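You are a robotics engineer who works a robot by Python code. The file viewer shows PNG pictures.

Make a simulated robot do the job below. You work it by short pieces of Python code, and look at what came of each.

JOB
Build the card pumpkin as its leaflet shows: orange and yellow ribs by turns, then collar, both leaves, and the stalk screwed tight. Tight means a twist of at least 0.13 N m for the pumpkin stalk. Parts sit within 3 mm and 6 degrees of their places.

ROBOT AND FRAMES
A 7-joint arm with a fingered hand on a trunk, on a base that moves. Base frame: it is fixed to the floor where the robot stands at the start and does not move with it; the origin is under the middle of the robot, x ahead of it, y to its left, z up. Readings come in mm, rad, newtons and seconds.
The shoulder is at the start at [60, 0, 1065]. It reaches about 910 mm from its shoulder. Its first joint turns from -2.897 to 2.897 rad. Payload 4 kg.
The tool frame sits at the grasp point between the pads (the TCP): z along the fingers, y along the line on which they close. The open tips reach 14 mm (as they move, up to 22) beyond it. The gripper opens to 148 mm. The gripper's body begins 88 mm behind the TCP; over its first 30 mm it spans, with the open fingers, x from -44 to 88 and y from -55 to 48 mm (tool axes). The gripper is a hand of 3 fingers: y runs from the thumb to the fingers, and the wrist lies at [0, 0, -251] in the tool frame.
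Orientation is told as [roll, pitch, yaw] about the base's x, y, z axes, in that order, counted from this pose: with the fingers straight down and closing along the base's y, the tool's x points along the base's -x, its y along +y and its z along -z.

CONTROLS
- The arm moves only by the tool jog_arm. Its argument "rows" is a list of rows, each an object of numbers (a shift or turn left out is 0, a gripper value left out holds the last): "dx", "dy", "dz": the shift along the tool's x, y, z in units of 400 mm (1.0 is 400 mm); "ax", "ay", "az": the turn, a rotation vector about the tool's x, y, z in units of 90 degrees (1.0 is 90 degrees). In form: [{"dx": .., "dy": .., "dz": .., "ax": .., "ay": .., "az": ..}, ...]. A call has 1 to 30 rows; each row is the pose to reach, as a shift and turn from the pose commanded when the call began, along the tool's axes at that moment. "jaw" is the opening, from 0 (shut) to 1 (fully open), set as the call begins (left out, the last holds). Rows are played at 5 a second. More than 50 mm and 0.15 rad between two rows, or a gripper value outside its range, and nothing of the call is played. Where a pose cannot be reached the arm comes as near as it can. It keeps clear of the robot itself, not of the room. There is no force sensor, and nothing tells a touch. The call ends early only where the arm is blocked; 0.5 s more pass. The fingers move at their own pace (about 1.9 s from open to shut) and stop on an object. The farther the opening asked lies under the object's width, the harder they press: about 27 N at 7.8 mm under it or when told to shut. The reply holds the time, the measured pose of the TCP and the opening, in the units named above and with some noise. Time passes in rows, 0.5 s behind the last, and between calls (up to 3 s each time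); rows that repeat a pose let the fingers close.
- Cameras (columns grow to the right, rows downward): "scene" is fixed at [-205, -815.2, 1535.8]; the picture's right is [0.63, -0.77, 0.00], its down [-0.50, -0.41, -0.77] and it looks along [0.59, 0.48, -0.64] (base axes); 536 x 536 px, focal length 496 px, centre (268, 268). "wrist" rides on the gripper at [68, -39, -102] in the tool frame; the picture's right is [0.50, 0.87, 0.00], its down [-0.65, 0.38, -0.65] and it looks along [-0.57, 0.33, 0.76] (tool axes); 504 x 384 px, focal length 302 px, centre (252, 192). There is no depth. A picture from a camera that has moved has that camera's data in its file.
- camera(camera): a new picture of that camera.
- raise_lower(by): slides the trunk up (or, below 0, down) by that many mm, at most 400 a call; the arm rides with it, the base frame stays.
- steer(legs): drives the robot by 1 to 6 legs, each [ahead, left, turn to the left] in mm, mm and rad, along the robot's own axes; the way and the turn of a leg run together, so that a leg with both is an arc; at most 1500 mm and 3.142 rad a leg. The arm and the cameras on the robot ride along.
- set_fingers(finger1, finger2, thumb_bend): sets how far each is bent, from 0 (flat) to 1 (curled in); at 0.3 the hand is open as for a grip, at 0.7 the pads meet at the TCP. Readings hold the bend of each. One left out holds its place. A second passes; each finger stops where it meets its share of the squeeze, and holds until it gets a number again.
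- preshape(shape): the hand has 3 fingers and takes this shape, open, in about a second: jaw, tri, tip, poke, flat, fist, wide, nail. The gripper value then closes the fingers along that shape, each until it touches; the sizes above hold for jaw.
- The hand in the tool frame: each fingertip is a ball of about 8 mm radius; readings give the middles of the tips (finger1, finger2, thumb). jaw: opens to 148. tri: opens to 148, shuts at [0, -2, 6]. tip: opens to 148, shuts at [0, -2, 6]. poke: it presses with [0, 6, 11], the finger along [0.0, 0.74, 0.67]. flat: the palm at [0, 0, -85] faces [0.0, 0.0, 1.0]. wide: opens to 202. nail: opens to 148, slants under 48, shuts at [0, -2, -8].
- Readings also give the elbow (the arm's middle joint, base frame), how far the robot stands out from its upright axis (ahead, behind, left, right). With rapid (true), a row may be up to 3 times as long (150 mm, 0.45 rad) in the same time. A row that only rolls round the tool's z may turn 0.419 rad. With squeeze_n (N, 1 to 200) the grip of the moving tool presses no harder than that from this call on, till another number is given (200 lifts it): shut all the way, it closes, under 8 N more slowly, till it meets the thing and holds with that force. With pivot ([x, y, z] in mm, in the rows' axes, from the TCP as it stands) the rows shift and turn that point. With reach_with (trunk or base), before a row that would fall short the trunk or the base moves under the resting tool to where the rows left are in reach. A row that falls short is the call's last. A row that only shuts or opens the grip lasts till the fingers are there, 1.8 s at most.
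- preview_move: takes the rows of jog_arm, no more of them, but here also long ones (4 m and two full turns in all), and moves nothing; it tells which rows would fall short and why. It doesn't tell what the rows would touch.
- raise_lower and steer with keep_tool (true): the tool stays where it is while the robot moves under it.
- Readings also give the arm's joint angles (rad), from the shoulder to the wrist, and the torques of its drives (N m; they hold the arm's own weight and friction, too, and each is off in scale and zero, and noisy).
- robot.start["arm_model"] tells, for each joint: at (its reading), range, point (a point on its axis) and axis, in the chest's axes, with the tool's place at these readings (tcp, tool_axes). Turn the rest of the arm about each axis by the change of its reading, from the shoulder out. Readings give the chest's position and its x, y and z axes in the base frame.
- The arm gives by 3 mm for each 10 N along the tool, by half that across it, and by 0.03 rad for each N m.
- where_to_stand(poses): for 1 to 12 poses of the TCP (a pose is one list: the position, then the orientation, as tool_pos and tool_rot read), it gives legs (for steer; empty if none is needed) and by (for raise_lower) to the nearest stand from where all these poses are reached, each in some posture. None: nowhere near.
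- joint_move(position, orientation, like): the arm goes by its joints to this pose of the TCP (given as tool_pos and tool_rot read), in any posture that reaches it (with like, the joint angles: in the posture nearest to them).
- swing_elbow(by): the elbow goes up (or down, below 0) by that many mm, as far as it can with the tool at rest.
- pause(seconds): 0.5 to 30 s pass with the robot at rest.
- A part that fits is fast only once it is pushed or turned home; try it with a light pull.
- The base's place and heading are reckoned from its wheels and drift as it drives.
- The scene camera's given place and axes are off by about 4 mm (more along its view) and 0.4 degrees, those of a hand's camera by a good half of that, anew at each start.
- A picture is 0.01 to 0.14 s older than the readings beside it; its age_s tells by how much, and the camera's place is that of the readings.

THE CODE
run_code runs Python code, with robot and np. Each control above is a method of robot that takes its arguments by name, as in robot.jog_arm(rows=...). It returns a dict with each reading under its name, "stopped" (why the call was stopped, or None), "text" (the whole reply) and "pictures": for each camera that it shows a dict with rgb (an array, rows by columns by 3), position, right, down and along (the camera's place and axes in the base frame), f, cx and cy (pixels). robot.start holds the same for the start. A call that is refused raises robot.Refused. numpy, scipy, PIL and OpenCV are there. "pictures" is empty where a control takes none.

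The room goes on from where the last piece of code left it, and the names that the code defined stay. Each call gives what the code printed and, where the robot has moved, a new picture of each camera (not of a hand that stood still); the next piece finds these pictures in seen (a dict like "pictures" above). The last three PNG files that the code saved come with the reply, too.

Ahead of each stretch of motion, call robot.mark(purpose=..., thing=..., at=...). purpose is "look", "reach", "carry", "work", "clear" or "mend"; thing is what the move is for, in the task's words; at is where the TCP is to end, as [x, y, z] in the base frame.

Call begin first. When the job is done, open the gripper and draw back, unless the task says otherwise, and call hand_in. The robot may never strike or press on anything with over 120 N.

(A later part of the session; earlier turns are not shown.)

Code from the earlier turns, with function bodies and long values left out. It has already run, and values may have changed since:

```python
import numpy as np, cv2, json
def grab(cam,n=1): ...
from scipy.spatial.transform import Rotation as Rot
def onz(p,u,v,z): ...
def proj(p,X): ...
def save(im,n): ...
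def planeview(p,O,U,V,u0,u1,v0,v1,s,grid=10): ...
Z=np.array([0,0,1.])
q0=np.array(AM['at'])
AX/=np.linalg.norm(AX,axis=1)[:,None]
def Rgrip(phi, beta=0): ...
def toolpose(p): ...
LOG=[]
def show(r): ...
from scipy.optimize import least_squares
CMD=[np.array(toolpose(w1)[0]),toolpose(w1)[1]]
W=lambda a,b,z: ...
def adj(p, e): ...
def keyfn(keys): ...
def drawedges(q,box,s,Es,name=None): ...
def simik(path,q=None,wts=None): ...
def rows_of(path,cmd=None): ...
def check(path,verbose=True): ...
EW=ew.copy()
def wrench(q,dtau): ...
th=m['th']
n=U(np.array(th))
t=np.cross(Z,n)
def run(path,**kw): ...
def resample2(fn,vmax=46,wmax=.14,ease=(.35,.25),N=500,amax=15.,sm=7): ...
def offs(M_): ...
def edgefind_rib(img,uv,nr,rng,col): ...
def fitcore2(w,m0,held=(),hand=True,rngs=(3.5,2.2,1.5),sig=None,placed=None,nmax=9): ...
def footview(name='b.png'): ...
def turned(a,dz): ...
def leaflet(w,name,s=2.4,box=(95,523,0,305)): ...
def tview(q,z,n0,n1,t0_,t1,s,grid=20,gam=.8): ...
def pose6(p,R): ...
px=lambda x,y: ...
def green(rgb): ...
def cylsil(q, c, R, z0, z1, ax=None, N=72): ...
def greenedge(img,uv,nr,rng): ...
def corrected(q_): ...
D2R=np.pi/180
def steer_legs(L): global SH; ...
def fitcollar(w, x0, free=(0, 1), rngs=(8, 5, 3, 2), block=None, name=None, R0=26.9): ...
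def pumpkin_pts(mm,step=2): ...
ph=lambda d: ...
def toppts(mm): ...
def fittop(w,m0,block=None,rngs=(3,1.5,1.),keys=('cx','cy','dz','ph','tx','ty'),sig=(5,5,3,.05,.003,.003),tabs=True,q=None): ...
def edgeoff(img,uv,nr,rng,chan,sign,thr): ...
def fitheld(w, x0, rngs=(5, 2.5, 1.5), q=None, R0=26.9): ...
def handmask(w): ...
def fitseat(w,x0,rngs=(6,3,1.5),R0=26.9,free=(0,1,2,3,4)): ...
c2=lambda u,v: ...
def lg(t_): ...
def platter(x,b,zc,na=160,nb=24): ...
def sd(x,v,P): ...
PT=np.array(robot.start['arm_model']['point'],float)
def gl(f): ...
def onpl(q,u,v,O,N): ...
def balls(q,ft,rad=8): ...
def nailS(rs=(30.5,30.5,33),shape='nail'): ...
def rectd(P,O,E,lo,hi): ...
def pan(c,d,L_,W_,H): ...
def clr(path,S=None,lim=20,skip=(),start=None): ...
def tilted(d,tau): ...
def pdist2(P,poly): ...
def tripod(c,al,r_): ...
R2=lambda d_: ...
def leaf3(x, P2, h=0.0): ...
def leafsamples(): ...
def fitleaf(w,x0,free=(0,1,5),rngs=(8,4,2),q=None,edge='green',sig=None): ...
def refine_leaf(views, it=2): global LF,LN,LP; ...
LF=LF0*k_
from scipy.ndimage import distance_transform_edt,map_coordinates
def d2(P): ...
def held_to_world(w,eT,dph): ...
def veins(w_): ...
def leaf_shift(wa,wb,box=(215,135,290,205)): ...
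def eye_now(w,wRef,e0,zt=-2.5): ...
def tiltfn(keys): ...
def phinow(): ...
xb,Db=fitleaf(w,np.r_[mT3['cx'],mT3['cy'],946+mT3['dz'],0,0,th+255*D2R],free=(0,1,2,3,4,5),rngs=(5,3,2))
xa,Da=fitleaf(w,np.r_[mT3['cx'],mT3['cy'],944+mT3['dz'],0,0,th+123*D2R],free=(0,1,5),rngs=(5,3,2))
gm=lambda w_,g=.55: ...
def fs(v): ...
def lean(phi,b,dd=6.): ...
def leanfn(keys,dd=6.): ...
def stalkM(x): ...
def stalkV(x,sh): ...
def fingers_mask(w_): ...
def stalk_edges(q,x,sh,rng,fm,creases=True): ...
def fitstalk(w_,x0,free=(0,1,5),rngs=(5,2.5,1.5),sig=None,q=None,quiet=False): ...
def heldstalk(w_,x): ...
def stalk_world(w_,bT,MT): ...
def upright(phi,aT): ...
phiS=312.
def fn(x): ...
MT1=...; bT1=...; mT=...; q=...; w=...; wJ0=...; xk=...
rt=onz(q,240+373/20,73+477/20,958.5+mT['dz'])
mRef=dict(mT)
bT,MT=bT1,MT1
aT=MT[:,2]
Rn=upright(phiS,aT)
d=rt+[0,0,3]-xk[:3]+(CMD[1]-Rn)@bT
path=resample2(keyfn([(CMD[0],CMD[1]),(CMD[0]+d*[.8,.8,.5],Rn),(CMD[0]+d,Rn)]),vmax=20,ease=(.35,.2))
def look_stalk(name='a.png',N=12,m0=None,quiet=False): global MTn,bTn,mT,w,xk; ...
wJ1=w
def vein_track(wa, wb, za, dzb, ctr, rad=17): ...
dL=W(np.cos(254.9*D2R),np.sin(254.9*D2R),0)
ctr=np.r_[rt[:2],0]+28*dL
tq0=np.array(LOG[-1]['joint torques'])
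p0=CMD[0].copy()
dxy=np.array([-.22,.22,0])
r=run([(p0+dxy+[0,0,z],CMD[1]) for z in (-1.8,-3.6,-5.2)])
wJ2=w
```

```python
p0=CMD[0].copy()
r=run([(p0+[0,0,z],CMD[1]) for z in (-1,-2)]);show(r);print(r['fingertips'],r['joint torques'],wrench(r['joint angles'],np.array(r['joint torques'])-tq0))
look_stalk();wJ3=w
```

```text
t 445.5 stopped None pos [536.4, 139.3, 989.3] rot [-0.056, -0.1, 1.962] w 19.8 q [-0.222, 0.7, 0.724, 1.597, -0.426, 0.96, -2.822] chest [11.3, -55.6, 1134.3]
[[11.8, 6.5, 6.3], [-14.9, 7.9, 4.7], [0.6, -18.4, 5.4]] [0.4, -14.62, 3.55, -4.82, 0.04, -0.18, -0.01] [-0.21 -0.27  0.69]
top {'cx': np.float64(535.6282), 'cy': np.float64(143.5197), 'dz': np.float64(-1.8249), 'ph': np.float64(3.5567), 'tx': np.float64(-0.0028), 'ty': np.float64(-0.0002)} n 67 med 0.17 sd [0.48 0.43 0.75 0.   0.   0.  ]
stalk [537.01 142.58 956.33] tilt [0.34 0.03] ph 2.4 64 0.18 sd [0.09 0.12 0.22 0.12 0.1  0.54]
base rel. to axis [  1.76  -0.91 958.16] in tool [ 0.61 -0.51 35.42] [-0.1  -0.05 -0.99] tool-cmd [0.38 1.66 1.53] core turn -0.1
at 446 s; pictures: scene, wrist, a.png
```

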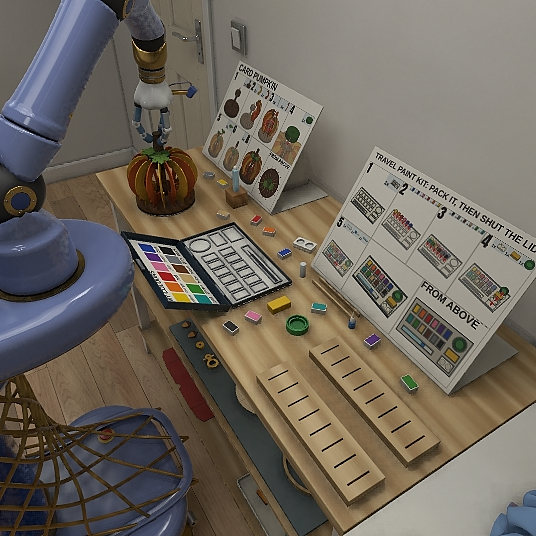

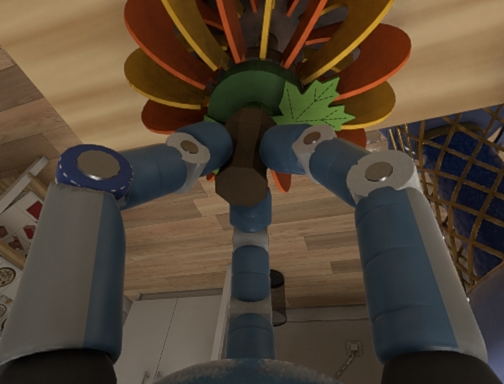

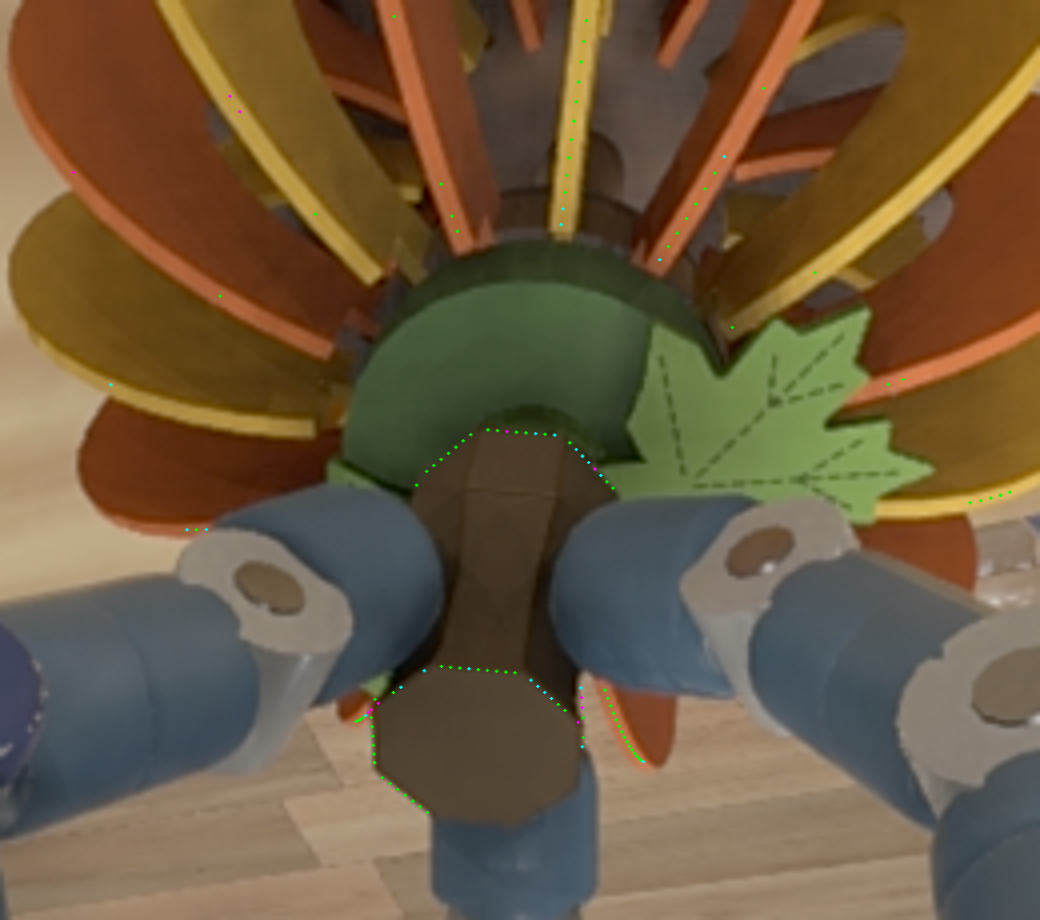

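```python
p0=CMD[0].copy()
r=run([(p0+[0,0,z],CMD[1]) for z in (-1,-2)]);show(r);print(r['fingertips'],r['joint torques'],wrench(r['joint angles'],np.array(r['joint torques'])-tq0))
look_stalk();wJ4=w
def pshift(wa,wb,box):
    A=cv2.GaussianBlur(wa['rgb'].astype(np.float32).sum(2),(0,0),.8);B=cv2.GaussianBlur(wb['rgb'].astype(np.float32).sum(2),(0,0),.8);vv,uu=np.mgrid[box[1]:box[3],box[0]:box[2]];a=A[vv,uu].ravel()
    f=lambda v:map_coordinates(B,[vv.ravel()+v[1],uu.ravel()+v[0]],order=3)*v[2]+v[3]-a
    return min([least_squares(f,[0,k,1,0],x_scale=[1,1,.1,10]) for k in (0.1,2,4)],key=lambda s:s.cost).x[:2]
for a,b in ((wJ1,wJ2),(wJ2,wJ3),(wJ3,wJ4)): print(pshift(a,b,(284,85,325,118)).round(2),pshift(a,b,(225,45,285,80)).round(2))
```

```text
t 446.2 stopped None pos [536.6, 139.5, 987.7] rot [-0.056, -0.1, 1.963] w 19.8 q [-0.223, 0.703, 0.723, 1.599, -0.429, 0.955, -2.82] chest [11.2, -55.6, 1134.3]
[[11.8, 6.5, 6.3], [-14.9, 7.9, 4.7], [0.6, -18.4, 5.4]] [0.38, -14.55, 3.89, -4.85, -0.05, -0.33, 0.0] [-0.72 -0.64  0.97]
top {'cx': np.float64(535.5175), 'cy': np.float64(144.6553), 'dz': np.float64(-3.8655), 'ph': np.float64(3.5579), 'tx': np.float64(-0.003), 'ty': np.float64(0.0001)} n 69 med 0.17 sd [0.49 0.43 0.75 0.   0.   0.  ]
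stalk [536.57 143.6  952.08] tilt [0.05 0.43] ph 2.3 65 0.22 sd [0.09 0.12 0.22 0.11 0.11 0.56]
base rel. to axis [  1.46  -1.07 955.95] in tool [ 0.78 -0.18 35.3 ] [-0.1  -0.06 -0.99] tool-cmd [ 0.14  2.95 -0.81] core turn -0.1
[0.61 4.59] [-0.26  3.73]
[0.4  1.27] [0.04 0.97]
[0.3  1.83] [-0.22  1.65]
at 446 s; pictures: scene, wrist, a.png
```

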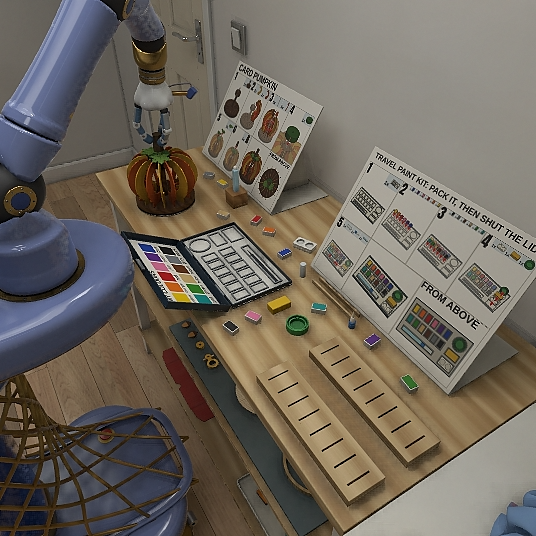

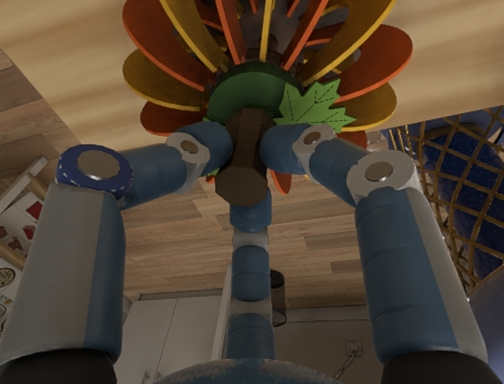

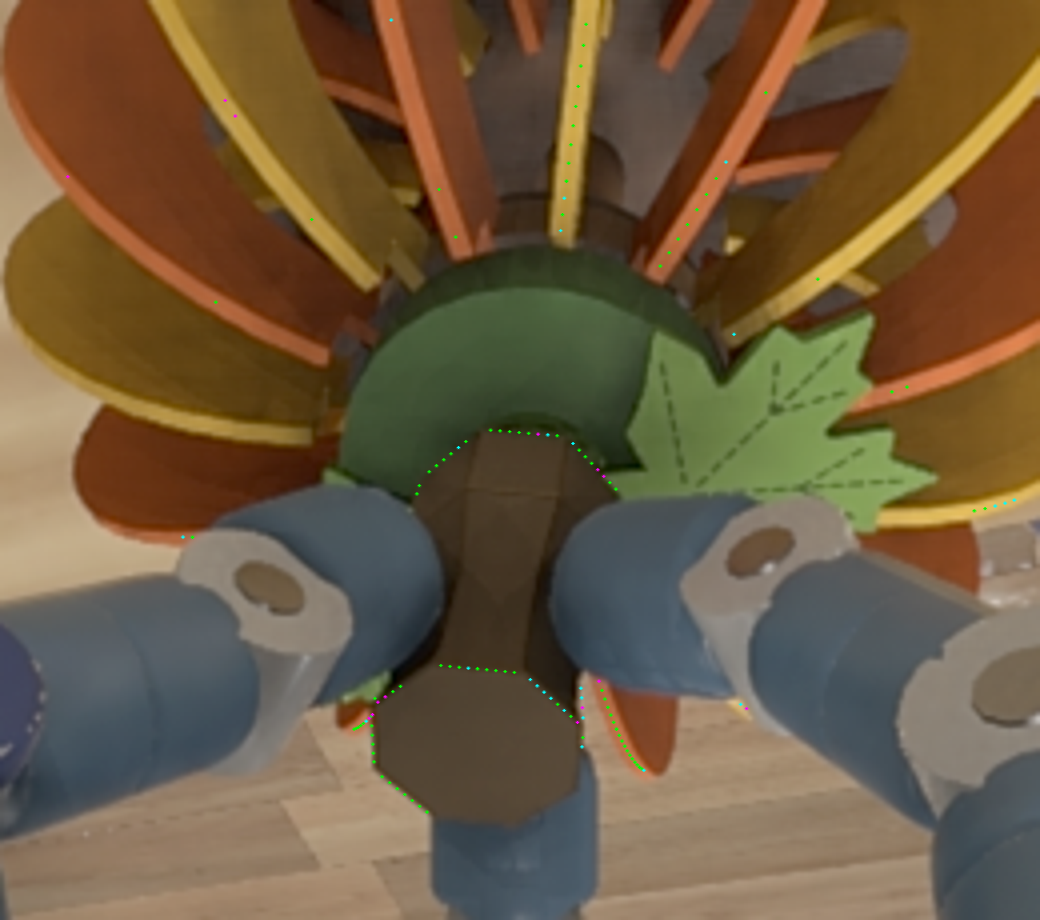

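```python
p0=CMD[0].copy();dxy=np.array([-.15,-.25,0])
r=run([(p0+dxy+[0,0,z],CMD[1]) for z in (-1,-2)]);show(r);print(r['fingertips'],r['joint torques'],wrench(r['joint angles'],np.array(r['joint torques'])-tq0))
look_stalk();wJ5=w
print(pshift(wJ4,wJ5,(284,85,325,118)).round(2),pshift(wJ4,wJ5,(225,45,285,80)).round(2),pshift(wJ4,wJ5,(215,160,272,208)).round(2))
```

```text
t 446.7 stopped None pos [536.3, 139.9, 986.4] rot [-0.056, -0.1, 1.963] w 19.8 q [-0.222, 0.705, 0.723, 1.602, -0.431, 0.949, -2.822] chest [11.0, -55.4, 1134.3]
[[12.0, 7.7, 5.8], [-14.6, 7.8, 6.3], [0.6, -18.4, 5.4]] [1.08, -14.63, 2.44, -5.65, -0.56, -0.24, 0.02] [-2.21  1.25  1.2 ]
top {'cx': np.float64(535.8814), 'cy': np.float64(145.2414), 'dz': np.float64(-4.3988), 'ph': np.float64(3.556), 'tx': np.float64(-0.0022), 'ty': np.float64(-0.0011)} n 69 med 0.18 sd [0.49 0.44 0.76 0.   0.   0.  ]
stalk [537.09 143.58 950.61] tilt [-0.19 -0.23] ph 1.3 65 0.22 sd [0.09 0.12 0.22 0.13 0.11 0.55]
base rel. to axis [  1.5   -1.51 955.01] in tool [ 0.62 -0.45 35.39] [-0.1  -0.05 -0.99] tool-cmd [ 0.67  2.98 -0.21] core turn -0.2
[-1.02  0.97] [-1.53  0.76] [-0.08  0.54]
at 447 s; pictures: scene, wrist, a.png
```

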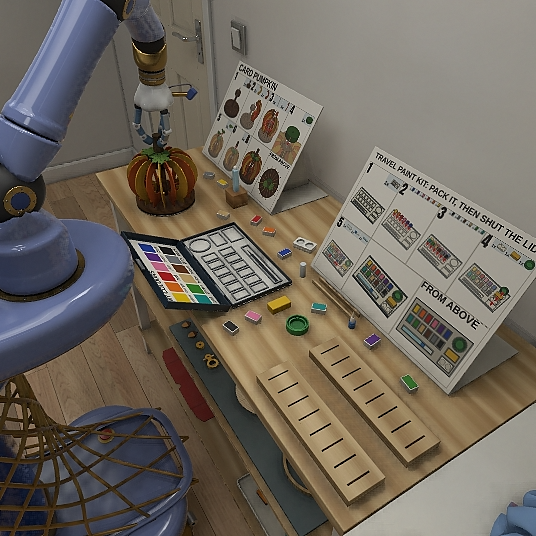

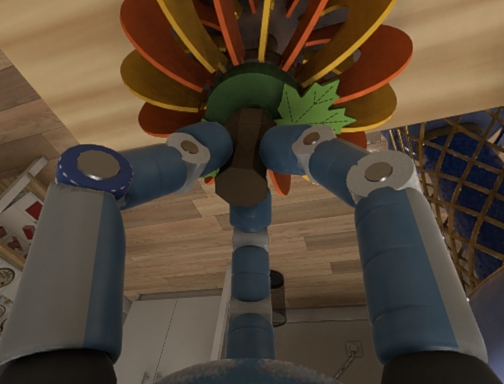

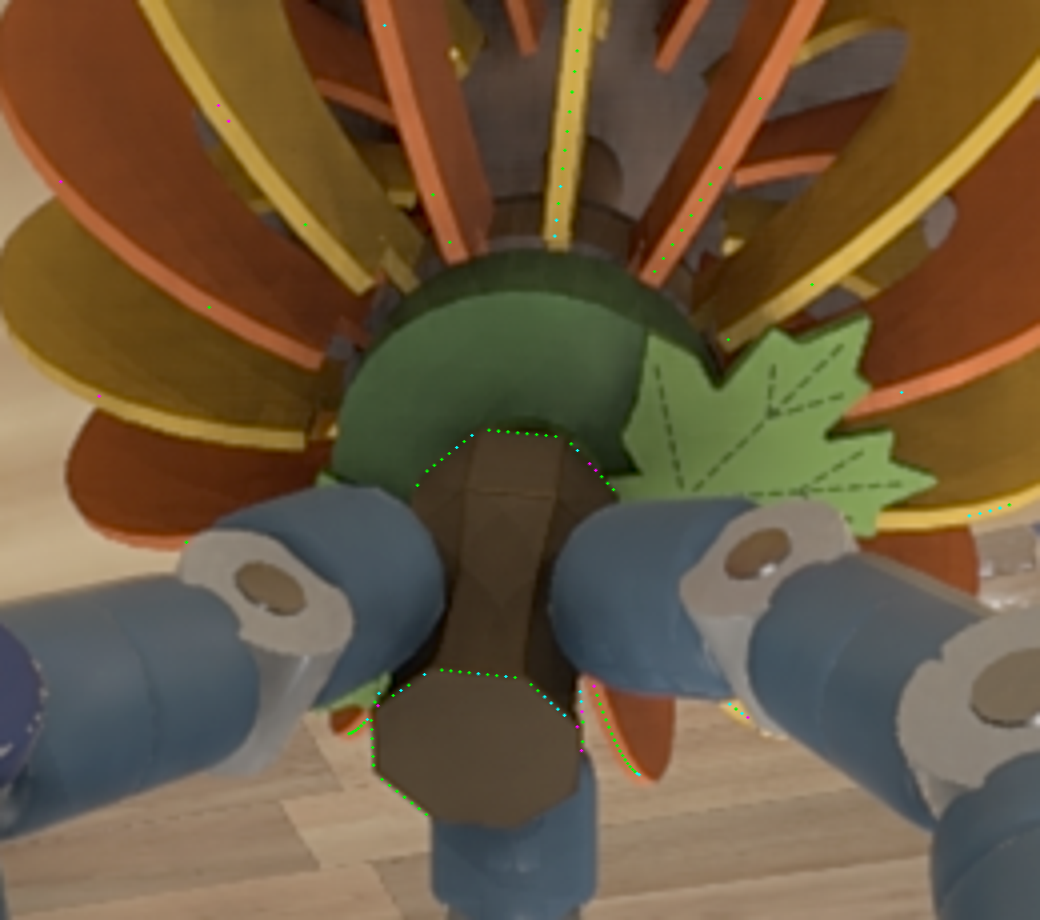

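```python
bT,MT=bTn,MTn
AXc=CMD[0]+CMD[1]@bT+np.array([-.35,.25,0]);print(AXc)
def screw_path(deg,dz,step=8.,ease=True,shift=(0,0,0)):
    # clockwise from above about the upright axis through AXc
    k=int(np.ceil(abs(deg)/step))+(1 if ease else 0);u=np.ones(k)
    if ease and k>2: u[0]=u[-1]=.5
    u=np.cumsum(u)/u.sum();out=[]
    for s_ in u:
        Rz=Rot.from_rotvec([0,0,-deg*s_*D2R]).as_matrix();out.append((AXc+Rz@(CMD[0]+np.array(shift)-AXc)+[0,0,dz*s_],Rz@CMD[1]))
    return out
robot.mark(purpose='work',thing='stalk',at=[float(x) for x in CMD[0]-[0,0,5]])
path=screw_path(90,-1.2,shift=(-.35,.25,0));ok=check(path)
if ok:
    r=run(path);show(r);print(r['fingertips'],r['joint torques']);look_stalk();wJ6=w
```

```text
[536.25 140.9  950.83]
13 rows: every row is in reach | sim end [-0.61  0.57  0.27  1.66 -0.28  0.85 -1.29]
t 449.7 stopped None pos [532.8, 145.9, 986.4] rot [-0.057, -0.093, 0.394] w 19.7 q [-0.6, 0.581, 0.284, 1.646, -0.293, 0.864, -1.283] chest [11.2, -55.5, 1134.3]
[[12.2, 6.8, 6.0], [-15.7, 9.2, 5.3], [0.6, -18.4, 5.4]] [0.53, -13.46, 0.63, -4.61, -0.2, -0.05, 0.05]
top {'cx': np.float64(537.7837), 'cy': np.float64(143.6251), 'dz': np.float64(-2.964), 'ph': np.float64(3.5496), 'tx': np.float64(0.0013), 'ty': np.float64(0.0015)} n 50 med 0.35 sd [0.47 0.41 0.68 0.   0.   0.  ]
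stalk [536.28 143.12 950.95] tilt [0.35 0.34] ph -84.7 64 0.13 sd [0.11 0.09 0.21 0.11 0.11 0.53]
base rel. to axis [ -1.68  -0.71 953.91] in tool [ 1.32 -0.32 34.34] [-0.1  -0.06 -0.99] tool-cmd [1.03 2.32 0.36] core turn -0.6
at 450 s; pictures: scene, wrist, a.png
```

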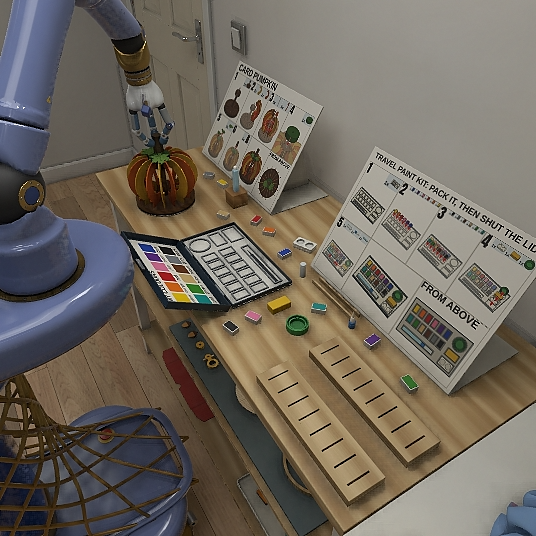

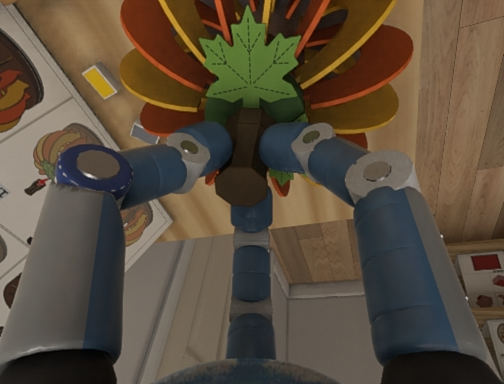

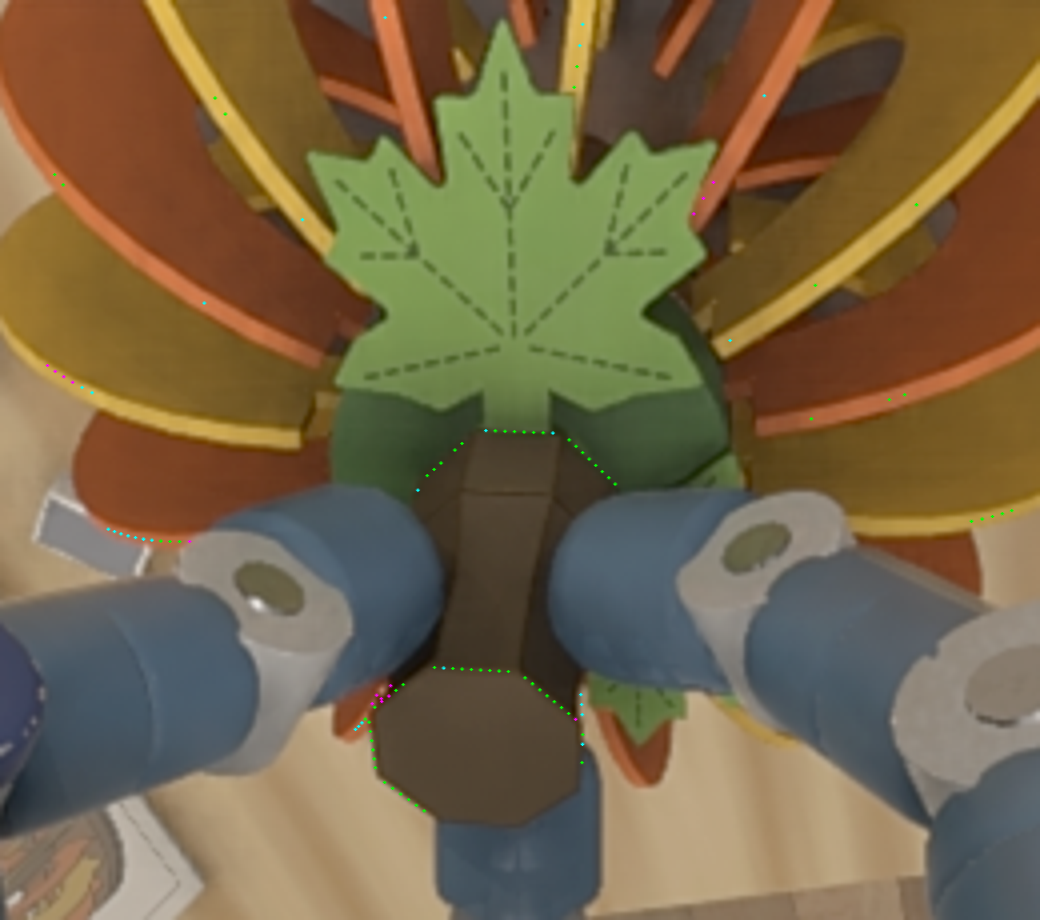

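```python
def greg(q):
    R=np.eye(3);p=np.zeros(3);pts=[];axs=[];Rs=[]
    for i in range(7):
        pts.append(R@PT[i]+p);axs.append(R@AX[i]);Ri=Rot.from_rotvec(AX[i]*(q[i]-q0[i])).as_matrix();p=R@(PT[i]-Ri@PT[i])+p;R=R@Ri;Rs.append(R)
    Y=np.zeros((7,7,4))
    for i in range(7):
        k=np.cross(Z,axs[i])
        for j in range(i,7): Y[i,j,0]=k@(pts[j]-pts[i])/1000;Y[i,j,1:]=k@Rs[j]*.1
    return Y.reshape(7,28)
LL=[l for l in LOG if 'joint torques' in l];LL=[l for i,l in enumerate(LL) if i==0 or l['time_s']!=LL[i-1]['time_s']]
Qa=np.array([l['joint angles'] for l in LL]);Ta=np.array([l['joint torques'] for l in LL]);Ya=np.array([greg(q_) for q_ in Qa]);use=np.array([l['time_s']<444.5 for l in LL])
CO=[]
for i in range(7):
    A=np.c_[Ya[:,i],np.ones(len(Qa))];wt=use*1.
    for it in range(8):
        c_i=np.linalg.solve(A.T@(A*wt[:,None])+1e-5*np.eye(29),A.T@(wt*Ta[:,i]));e=Ta[:,i]-A@c_i;sg_=1.48*np.median(np.abs(e[use]));wt=use/(1+(e/sg_/2)**2)
    CO.append(c_i);print(i+1,'sd',sg_.round(3),'zero',c_i[-1].round(3))
CO=np.array(CO)
def text(r_): return np.array(r_['joint torques'])-(np.c_[greg(np.array(r_['joint angles'])),np.ones(7)]*CO).sum(1)
for l in LL[-9:]: e=text(l);print(l['time_s'],e.round(2),wrench(l['joint angles'],e).round(1))
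```

```text
1 sd 0.221 zero 0.397
2 sd 0.322 zero 1.015
3 sd 0.144 zero 0.379
4 sd 0.213 zero 0.372
5 sd 0.035 zero 0.077
6 sd 0.06 zero -0.023
7 sd 0.024 zero -0.006
437.3 [ 0.1  -0.64 -0.03  0.07  0.01 -0.07  0.01] [-0.1  0.1 -0.6]
439.1 [-0.13 -0.08 -0.08 -0.17  0.02  0.04  0.01] [ 0.1 -0.1 -0.3]
442.9 [ 0.57 -0.06  0.18  0.01  0.07 -0.04  0.06] [-0.1  0.1 -0.2]
444.2 [ 0.19 -0.16 -0.06  0.03 -0.05 -0.04  0.04] [-0.2  0.1 -0.1]
445.0 [ 0.    0.35 -0.1   0.27 -0.04 -0.12 -0.  ] [-0.4 -0.3  1.1]
445.5 [ 0.    0.26 -0.27 -0.1  -0.02 -0.09 -0.  ] [-0.5 -0.1  0.7]
446.2 [-0.02  0.34  0.06 -0.14 -0.11 -0.24  0.01] [-1.  -0.5  1. ]
446.7 [ 0.68  0.27 -1.4  -0.96 -0.62 -0.15  0.03] [-2.5  1.4  1.2]
449.7 [ 0.13  1.49 -0.83  0.38 -0.12  0.    0.06] [-0.9  0.5  2.9]
at 450 s; pictures: none, as the robot has not moved
```

```python
def frc(r_): e=text(r_);print('torque resid',e.round(2),'force',wrench(r_['joint angles'],e).round(1));return e
AXc=AXc+[-.1,.05,0]
path=screw_path(268,-.7,step=11,shift=(-.1,.05,0));txt=robot.preview_move(rows=rows_of(path))['text'].split('\n')[0];print(txt,len(path),simik(path)[-1])
if txt.startswith('every row'):
    r=run(path);show(r);print(r['fingertips']);frc(r);look_stalk(m0=mRef);wJ7=w
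```

```text
every row is in reach 26 [-1.19  0.69 -0.68  1.62  0.62  1.    2.66]
t 455.2 stopped None pos [535.5, 138.4, 985.5] rot [-0.057, -0.105, 1.997] w 20.9 q [-1.185, 0.691, -0.681, 1.604, 0.628, 1.014, 2.662] chest [11.1, -53.9, 1133.2]
[[11.2, 7.1, 4.9], [-14.8, 8.0, 4.7], [0.6, -18.4, 5.4]]
torque resid [-0.09  0.88 -0.17  0.2  -0.07 -0.25  0.06] force [-1.   0.   1.9]
top {'cx': np.float64(537.176), 'cy': np.float64(143.5128), 'dz': np.float64(-1.8499), 'ph': np.float64(3.5496), 'tx': np.float64(-0.0038), 'ty': np.float64(0.0008)} n 79 med 0.11 sd [0.45 0.37 0.64 0.   0.   0.  ]
stalk [537.31 143.04 950.09] tilt [-0.36 -0.31] ph 5.1 64 0.16 sd [0.1  0.12 0.22 0.12 0.11 0.56]
base rel. to axis [  0.65  -0.59 951.94] in tool [ 0.53 -0.7  34.44] [-0.11 -0.05 -0.99] tool-cmd [1.07 1.97 0.18] core turn -0.6
at 455 s; pictures: scene, wrist, a.png
```

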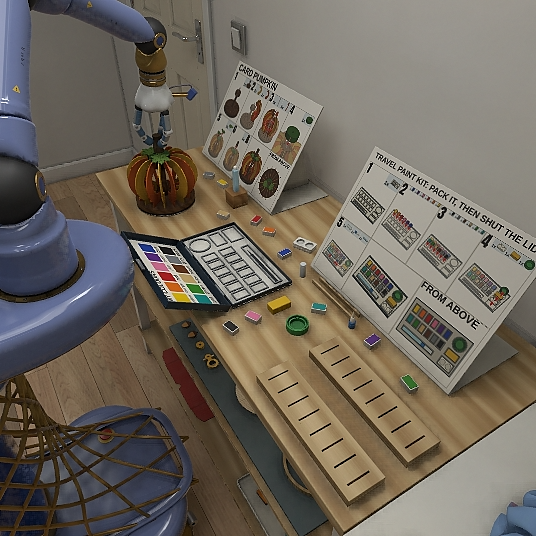

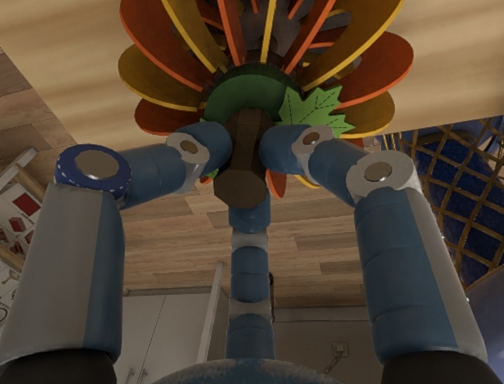

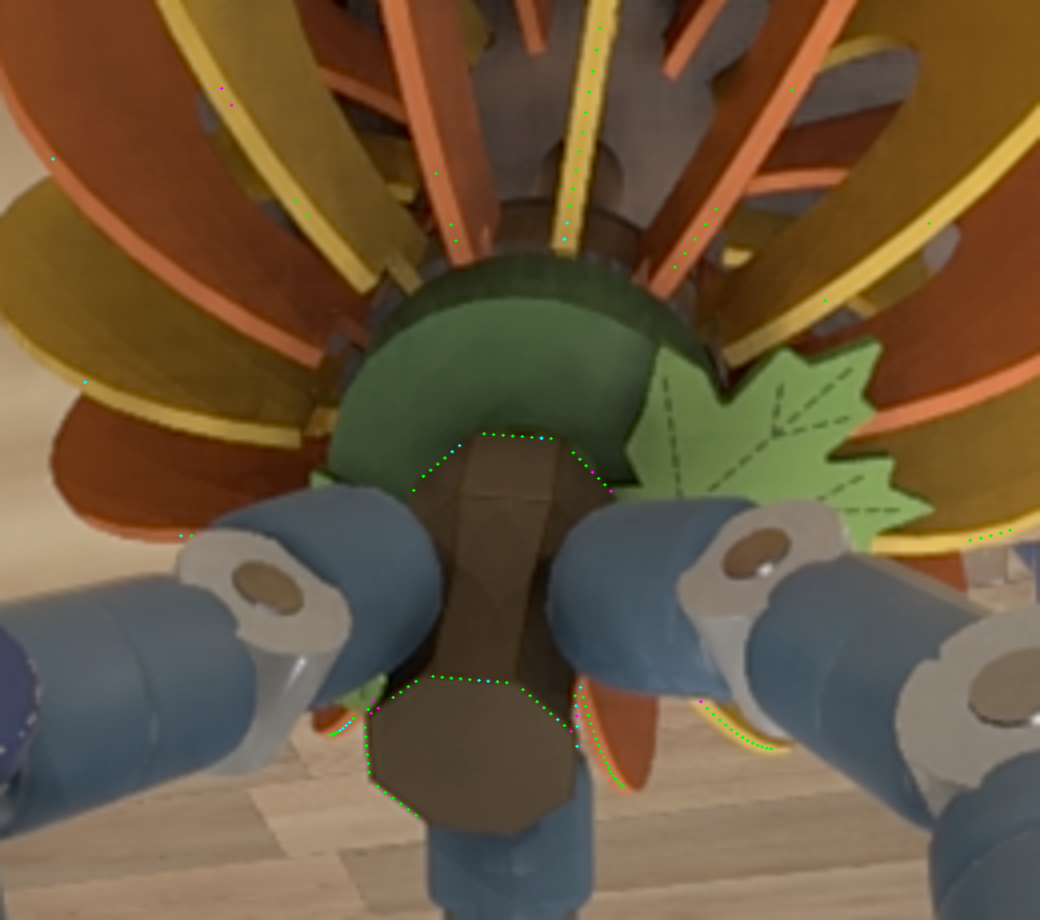

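```python
def phiun(R,near): f=np.degrees(np.arctan2(R[1,0]-0*R[0,1],R[0,0])-th);return f+360*np.round((near-f)/360)
f0=phiun(CMD[1],-46);f1=316.;p0=CMD[0].copy();pV=np.array([AXc[0],AXc[1],p0[2]-.3]);print(f0,p0,pV)
tl=Rot.from_matrix(Rgrip(ph(f0)).T@CMD[1]).as_rotvec();dT=CMD[1].T@(p0-pV)
k=19;u=np.ones(k);u[0]=u[-1]=.5;u=np.cumsum(u)/u.sum();path=[(p0,CMD[1].copy())]
for s_ in u:
    b=max(0,1-s_/.45);b=b*b*(3-2*b);R_=Rgrip(ph(f0+(f1-f0)*s_))@Rot.from_rotvec(tl*b).as_matrix();path.append((pV+R_@dT*b,R_))
txt=robot.preview_move(rows=rows_of(path))['text'].split('\n')[0];print(txt,len(path),simik(path)[-1])
if txt.startswith('every row'):
    r=run(path,jaw=37/148);show(r);print(r['fingertips']);frc(r)
    w=grab('wrist',12);wK0=w;p,R=toolpose(w)
    mT,Dt=fittop(w,{**mRef,'tx':0,'ty':0},rngs=(5,3,1.5,1),sig=(5,5,1.5,.2,.002,.002),tabs=False)
    xk,Dk=fitstalk(w,np.r_[xk[:3],0,0,xk[5]],free=range(6));print('stalk in tool',heldstalk(w,xk)[0].round(2),'tool-cmd',p-CMD[0])
    ww=dict(w);ww['rgb']=gm(w,.7);drawedges(ww,(122,0,382,230),4,[Dk,Dt],'a.png')
```

```text
-45.83060808966687 [535.05 137.25 984.12] [536.15 140.95 983.82]
would fall short: row 20 (row 20: joint 6 at its end (1 is at the shoulder); short by 1.0 mm and 5.079 rad; another posture of the arm reaches the last pose; with reach_with the robot looks for a place from which the rows are in reach) 20 [-0.31  0.73  0.68  1.54 -0.5   1.06 -2.82]
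at 455 s; pictures: scene, wrist
```

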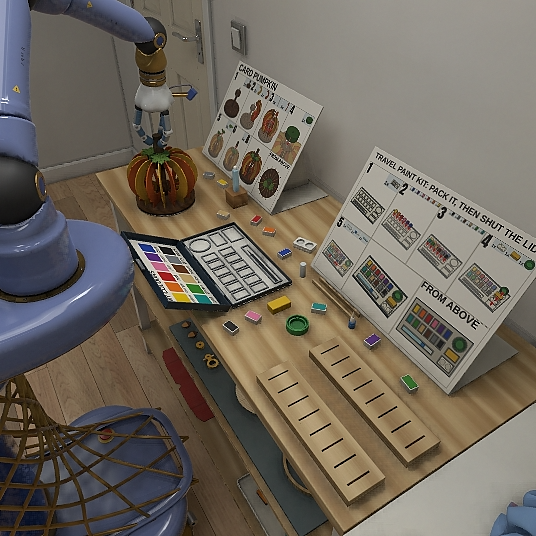

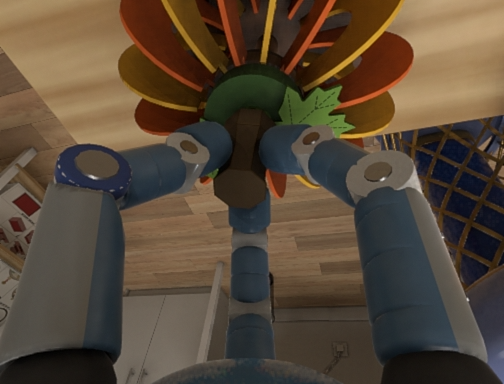

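```python
f1=f0+342;k=18;u=np.ones(k);u[0]=u[-1]=.5;u=np.cumsum(u)/u.sum();path=[(p0,CMD[1].copy())]
for s_ in u:
    b=max(0,1-s_/.45);b=b*b*(3-2*b);R_=Rgrip(ph(f0+(f1-f0)*s_))@Rot.from_rotvec(tl*b).as_matrix();path.append((pV+R_@dT*b,R_))
txt=robot.preview_move(rows=rows_of(path))['text'].split('\n')[0];print(txt,len(path),simik(path)[-1]);print(np.array([list(x.values()) for x in rows_of(path)])[-4:].round(3))
if txt.startswith('every row'):
    r=run(path,jaw=37/148);show(r);print(r['fingertips']);frc(r)
    w=grab('wrist',12);wK0=w;p,R=toolpose(w)
    mT,Dt=fittop(w,{**mRef,'tx':0,'ty':0},rngs=(5,3,1.5,1),sig=(5,5,1.5,.2,.002,.002),tabs=False)
    xk,Dk=fitstalk(w,np.r_[xk[:3],0,0,xk[5]],free=range(6));print('stalk in tool',heldstalk(w,xk)[0].round(2),'tool-cmd',p-CMD[0])
    ww=dict(w);ww['rgb']=gm(w,.7);drawedges(ww,(122,0,382,230),4,[Dk,Dt],'a.png')
```

```text
every row is in reach 19 [-0.36  0.71  0.61  1.54 -0.44  1.04 -2.51]
[[-0.01 -0.01  0.   -0.02 -0.33 -3.22]
 [-0.01 -0.01  0.    0.06 -0.49 -3.43]
 [-0.01 -0.01  0.    0.24 -0.83 -3.58]
 [-0.01 -0.01  0.    0.49 -1.24 -3.55]]
t 460.3 stopped None pos [537.6, 144.9, 983.7] rot [0.0, 0.001, 1.691] w 36.4 q [-0.384, 0.71, 0.585, 1.522, -0.431, 1.042, -2.524] chest [10.2, -54.2, 1134.5]
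[[23.7, 12.8, 6.3], [-22.7, 12.8, 7.0], [-0.2, -25.3, 5.6]]
torque resid [ 0.05 -0.02 -0.37  0.19  0.06 -0.07  0.04] force [-0.1 -0.   0.3]
top {'cx': np.float64(534.9895), 'cy': np.float64(143.229), 'dz': np.float64(-0.844), 'ph': np.float64(3.5566), 'tx': np.float64(-0.0018), 'ty': np.float64(-0.0006)} n 101 med 0.14 sd [0.34 0.37 0.57 0.   0.   0.  ]
stalk [535.49 142.47 950.85] tilt [-0.55 -0.48] ph 4.9 113 0.18 sd [0.07 0.08 0.18 0.09 0.08 0.34]
stalk in tool [ 0.78 -0.34 32.35] tool-cmd [-0.98  2.35 -0.63]
at 460 s; pictures: scene, wrist, a.png
```

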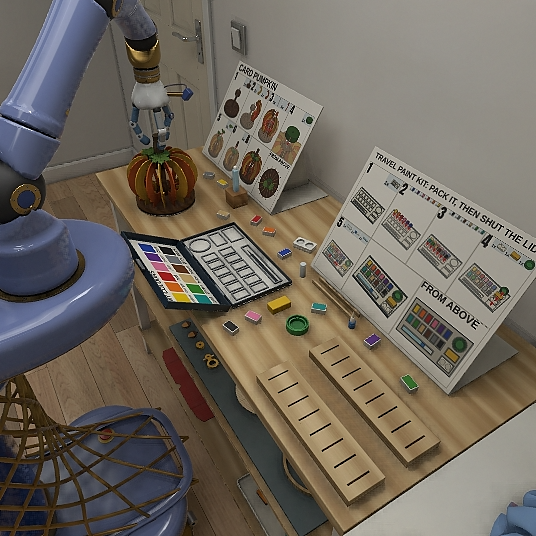

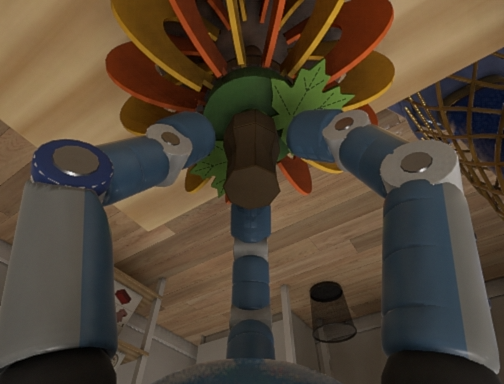

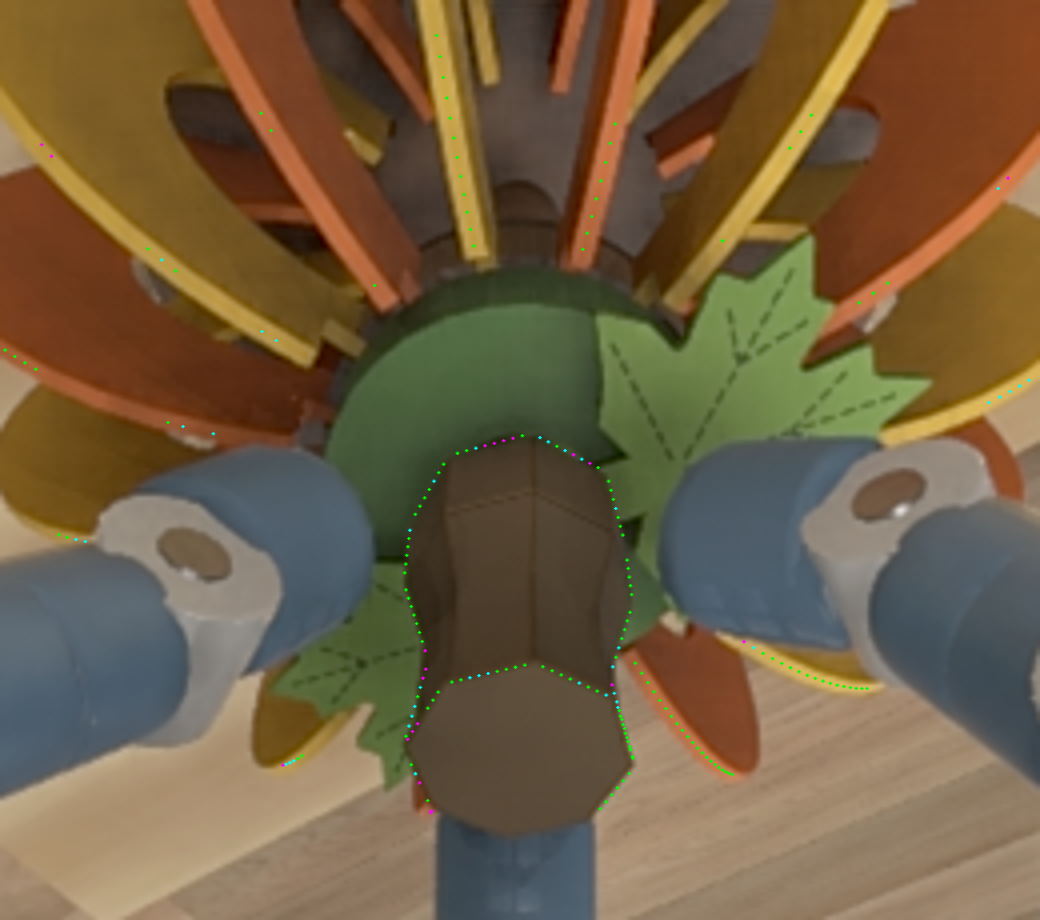

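```python
def roll(deg,dz=0,step=19.,wait=True,pre=(0,0,0)):
    # clockwise from above for deg>0, about the tool's own axis
    k=int(np.ceil(abs(deg)/step))+1;u=np.ones(k)
    if k>2: u[0]=u[-1]=.5
    u=np.cumsum(u)/u.sum();p0=CMD[0].copy();out=[(p0,CMD[1].copy())] if wait else []
    return out+[(p0+np.array(pre)*min(1,3*s_)+[0,0,dz*s_],CMD[1]@Rot.from_rotvec([0,0,deg*s_*D2R]).as_matrix()) for s_ in u]
def look2(name='a.png',leaf=True):
    global mT,xk,w,xb,xa
    w=grab('wrist',12);p,R=toolpose(w)
    mT,Dt=fittop(w,{**mT,'tx':0,'ty':0},rngs=(5,3,1.5,1),sig=(5,5,1.5,.2,.002,.002),tabs=False)
    best=None
    for a in (0,15,30):
        x_,D_=fitstalk(w,np.r_[p+R@[0,0,33.5],0,0,th+a*D2R],free=(0,1,2,5),quiet=True);c_s=np.mean(np.abs(D_[1])<.5)*len(D_[1])
        if best is None or c_s>best[0]: best=(c_s,x_,D_)
    xk,Dk=best[1:];print('stalk in tool',heldstalk(w,xk)[0].round(2),'phase',round(np.degrees(xk[5]-th)%45,1),'cmd z',CMD[0][2].round(2),'tool-cmd',(p-CMD[0]).round(1),'core turn',round(np.degrees(mT['ph']-mRef['ph']),1))
    ww=dict(w);ww['rgb']=gm(w,.7);drawedges(ww,(122,0,382,230),4,[Dk,Dt],name)
path=roll(350,-1.0);txt=robot.preview_move(rows=rows_of(path))['text'].split('\n')[0];print(txt,len(path),simik(path)[-1])
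if txt.startswith('every row'):
    r=run(path,jaw=0,squeeze_n=12);show(r);print(r['fingertips']);frc(r);look2();wK1=w
```

```text
every row is in reach 21 [-1.28  0.77 -0.79  1.54  0.6   1.09  2.87]
t 465.8 stopped None pos [536.0, 144.3, 984.2] rot [0.0, -0.002, 1.857] w 15.5 q [-1.281, 0.771, -0.782, 1.525, 0.588, 1.093, 2.882] chest [9.8, -54.1, 1134.0]
[[13.0, 5.5, 4.0], [-11.0, 4.3, 4.3], [-0.1, -13.6, 4.7]]
torque resid [ 1.62  2.5  -0.15  2.05 -0.64 -0.12 -0.01] force [-0.5  2.9  5.2]
top {'cx': np.float64(537.6356), 'cy': np.float64(143.2414), 'dz': np.float64(-0.4905), 'ph': np.float64(3.5591), 'tx': np.float64(-0.0066), 'ty': np.float64(0.0)} n 95 med 0.17 sd [0.3  0.29 0.5  0.   0.   0.  ]
stalk in tool [ 1.8  -0.52 33.27] phase 37.4 cmd z 982.82 tool-cmd [0.1 3.4 0.9] core turn -0.0
at 466 s; pictures: scene, wrist, a.png
```

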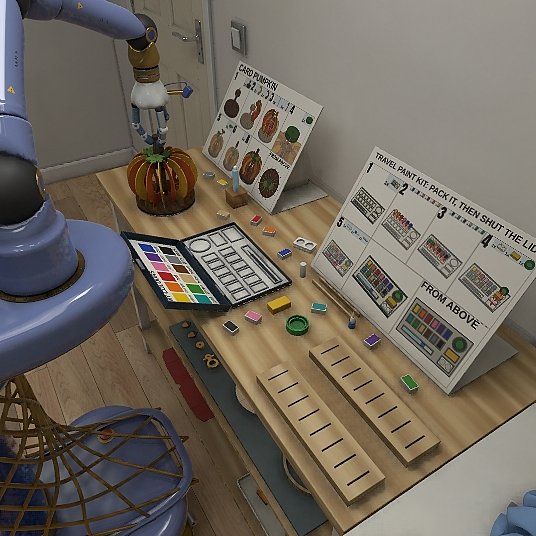

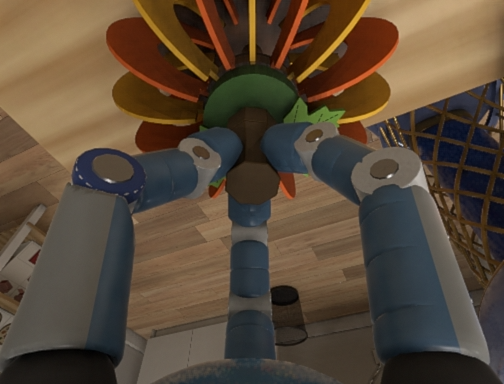

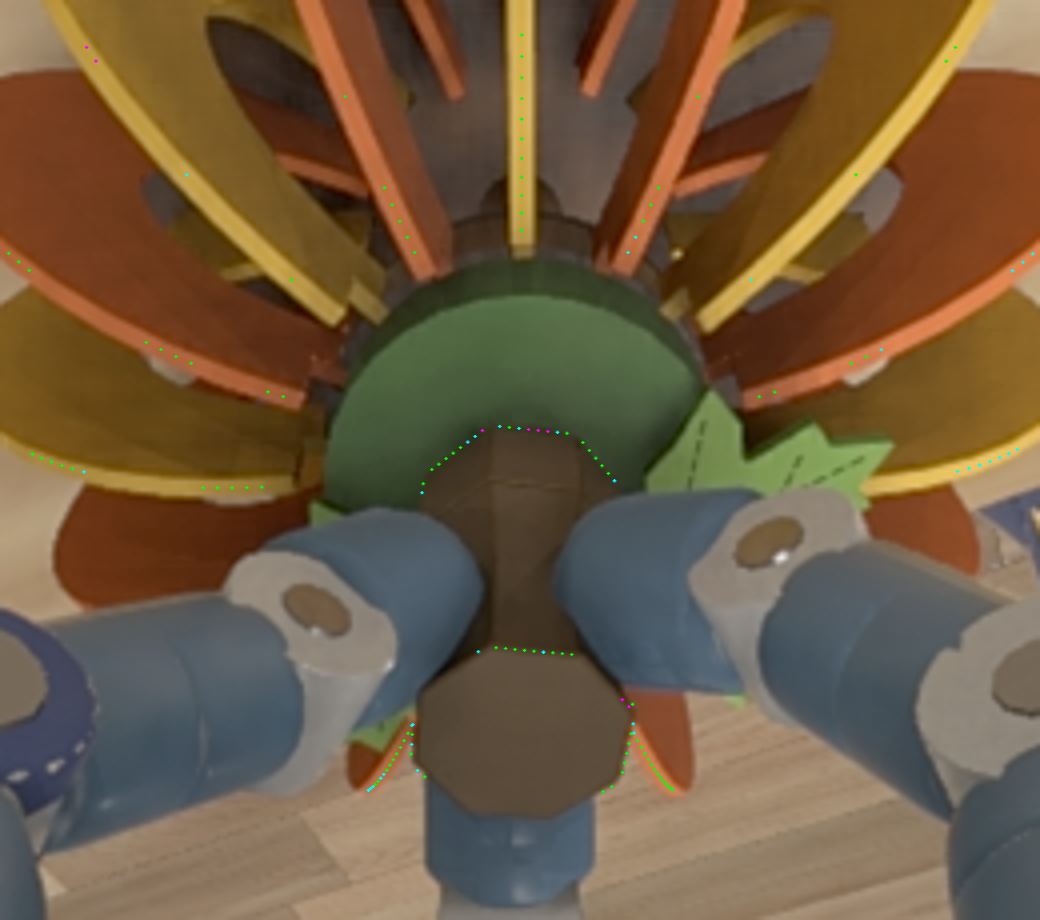

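```python
def leafangle(w_,mm,z=946.,tilts=(0,3,7),rng=range(0,360,3),show_=None):
    # angle of a leaf round the rod, from its light green area
    q=adj(w_,EW);c=cv2.GaussianBlur(w_['rgb'],(0,0),.7).astype(float);g=green(c);light=(g>.04)&(c[...,2]<.72*c[...,0]);fm=fingers_mask(w_)>0
    return q,light,fm
VN=np.array([[[21.3,0],[50.5,0]],[[22.5,-1],[40,-19.8]],[[22.5,1],[40,19.8]],[[21,-2],[17.6,-19]],[[21,2],[17.6,19]]])
q=adj(w,EW);q['rgb']=gm(w,.7);c=np.array([mT['cx']+135*mT['tx'],mT['cy']+135*mT['ty'],0])
def topview(w_,c,z,s=6,R_=62):
    q=adj(w_,EW);q['rgb']=gm(w_,.7);return planeview(q,np.r_[c[:2],z],-t,n,-R_,R_,-R_,R_,s,grid=0)
def drawleaf(im,d,s=6,R_=62,col=(255,255,255)):
    P=LF@R2(d).T;pts=np.c_[(R_-P[:,1])*s,(R_-P[:,0])*s];cv2.polylines(im,[np.round(pts*8).astype(np.int32)],True,col,1,cv2.LINE_AA,3);return im
A=topview(wK0,[535.3,142.7],944.5);B=topview(wK1,c,944.5)
for im in (A,B): drawleaf(im,254.9);drawleaf(im,123.2)
drawleaf(B,232,col=(255,0,0))
save(np.hstack([A,B]),'a.png')
```

```text
at 466 s; pictures: a.png
```

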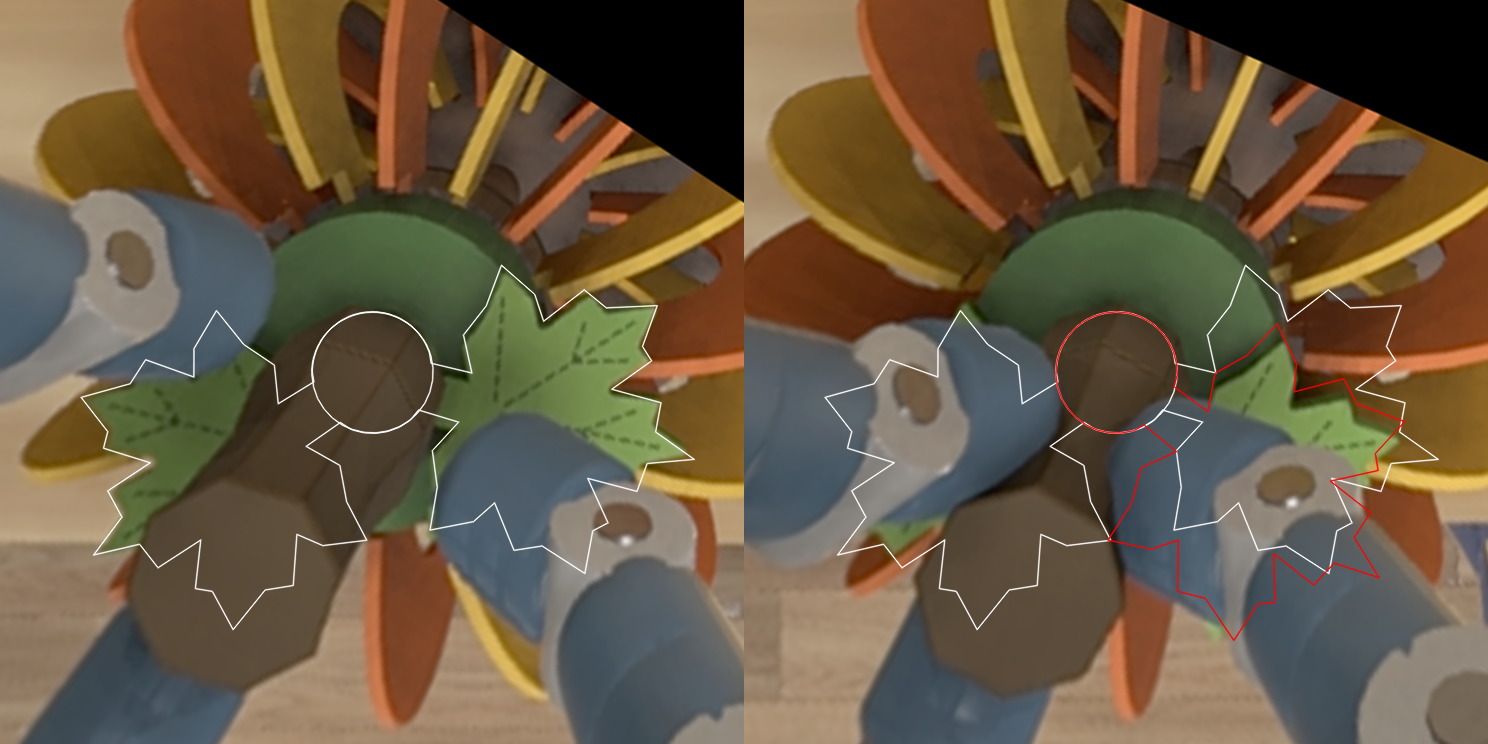

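```python
path=roll(-360,+.5,step=22);txt=robot.preview_move(rows=rows_of(path))['text'].split('\n')[0];print(txt,len(path),simik(path)[-1])
if txt.startswith('every row'):
    r=run(path,jaw=35/148);show(r);print(r['fingertips']);frc(r);look2();wK2=w
    def leafpic(name='b.png',ds=(254.9,123.2),z=944.5):
        c=np.array([mT['cx']+135*mT['tx'],mT['cy']+135*mT['ty'],0]);im=topview(w,c,z+mT['dz'],s=7)
        for d_ in ds: drawleaf(im,d_,s=7)
        save(im,name)
    leafpic(ds=(227,123.2))
```

```text
every row is in reach 19 [-0.34  0.72  0.63  1.53 -0.47  1.04 -2.67]
t 470.9 stopped None pos [537.7, 142.3, 984.2] rot [0.0, 0.003, 1.867] w 34.7 q [-0.349, 0.724, 0.639, 1.525, -0.475, 1.052, -2.669] chest [10.3, -54.4, 1134.2]
[[20.9, 12.3, 6.2], [-21.7, 12.1, 6.5], [0.3, -25.0, 5.5]]
torque resid [-0.13  0.74 -0.45  0.28  0.06 -0.05 -0.  ] force [-0.1 -0.2  1.7]
top {'cx': np.float64(536.6754), 'cy': np.float64(144.2489), 'dz': np.float64(0.0354), 'ph': np.float64(3.5535), 'tx': np.float64(-0.0045), 'ty': np.float64(0.0009)} n 107 med 0.18 sd [0.33 0.31 0.54 0.   0.   0.  ]
stalk in tool [-0.62  0.13 33.12] phase 36.0 cmd z 983.32 tool-cmd [0.5 2.9 0.5] core turn -0.3
at 471 s; pictures: scene, wrist, a.png, b.png
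```

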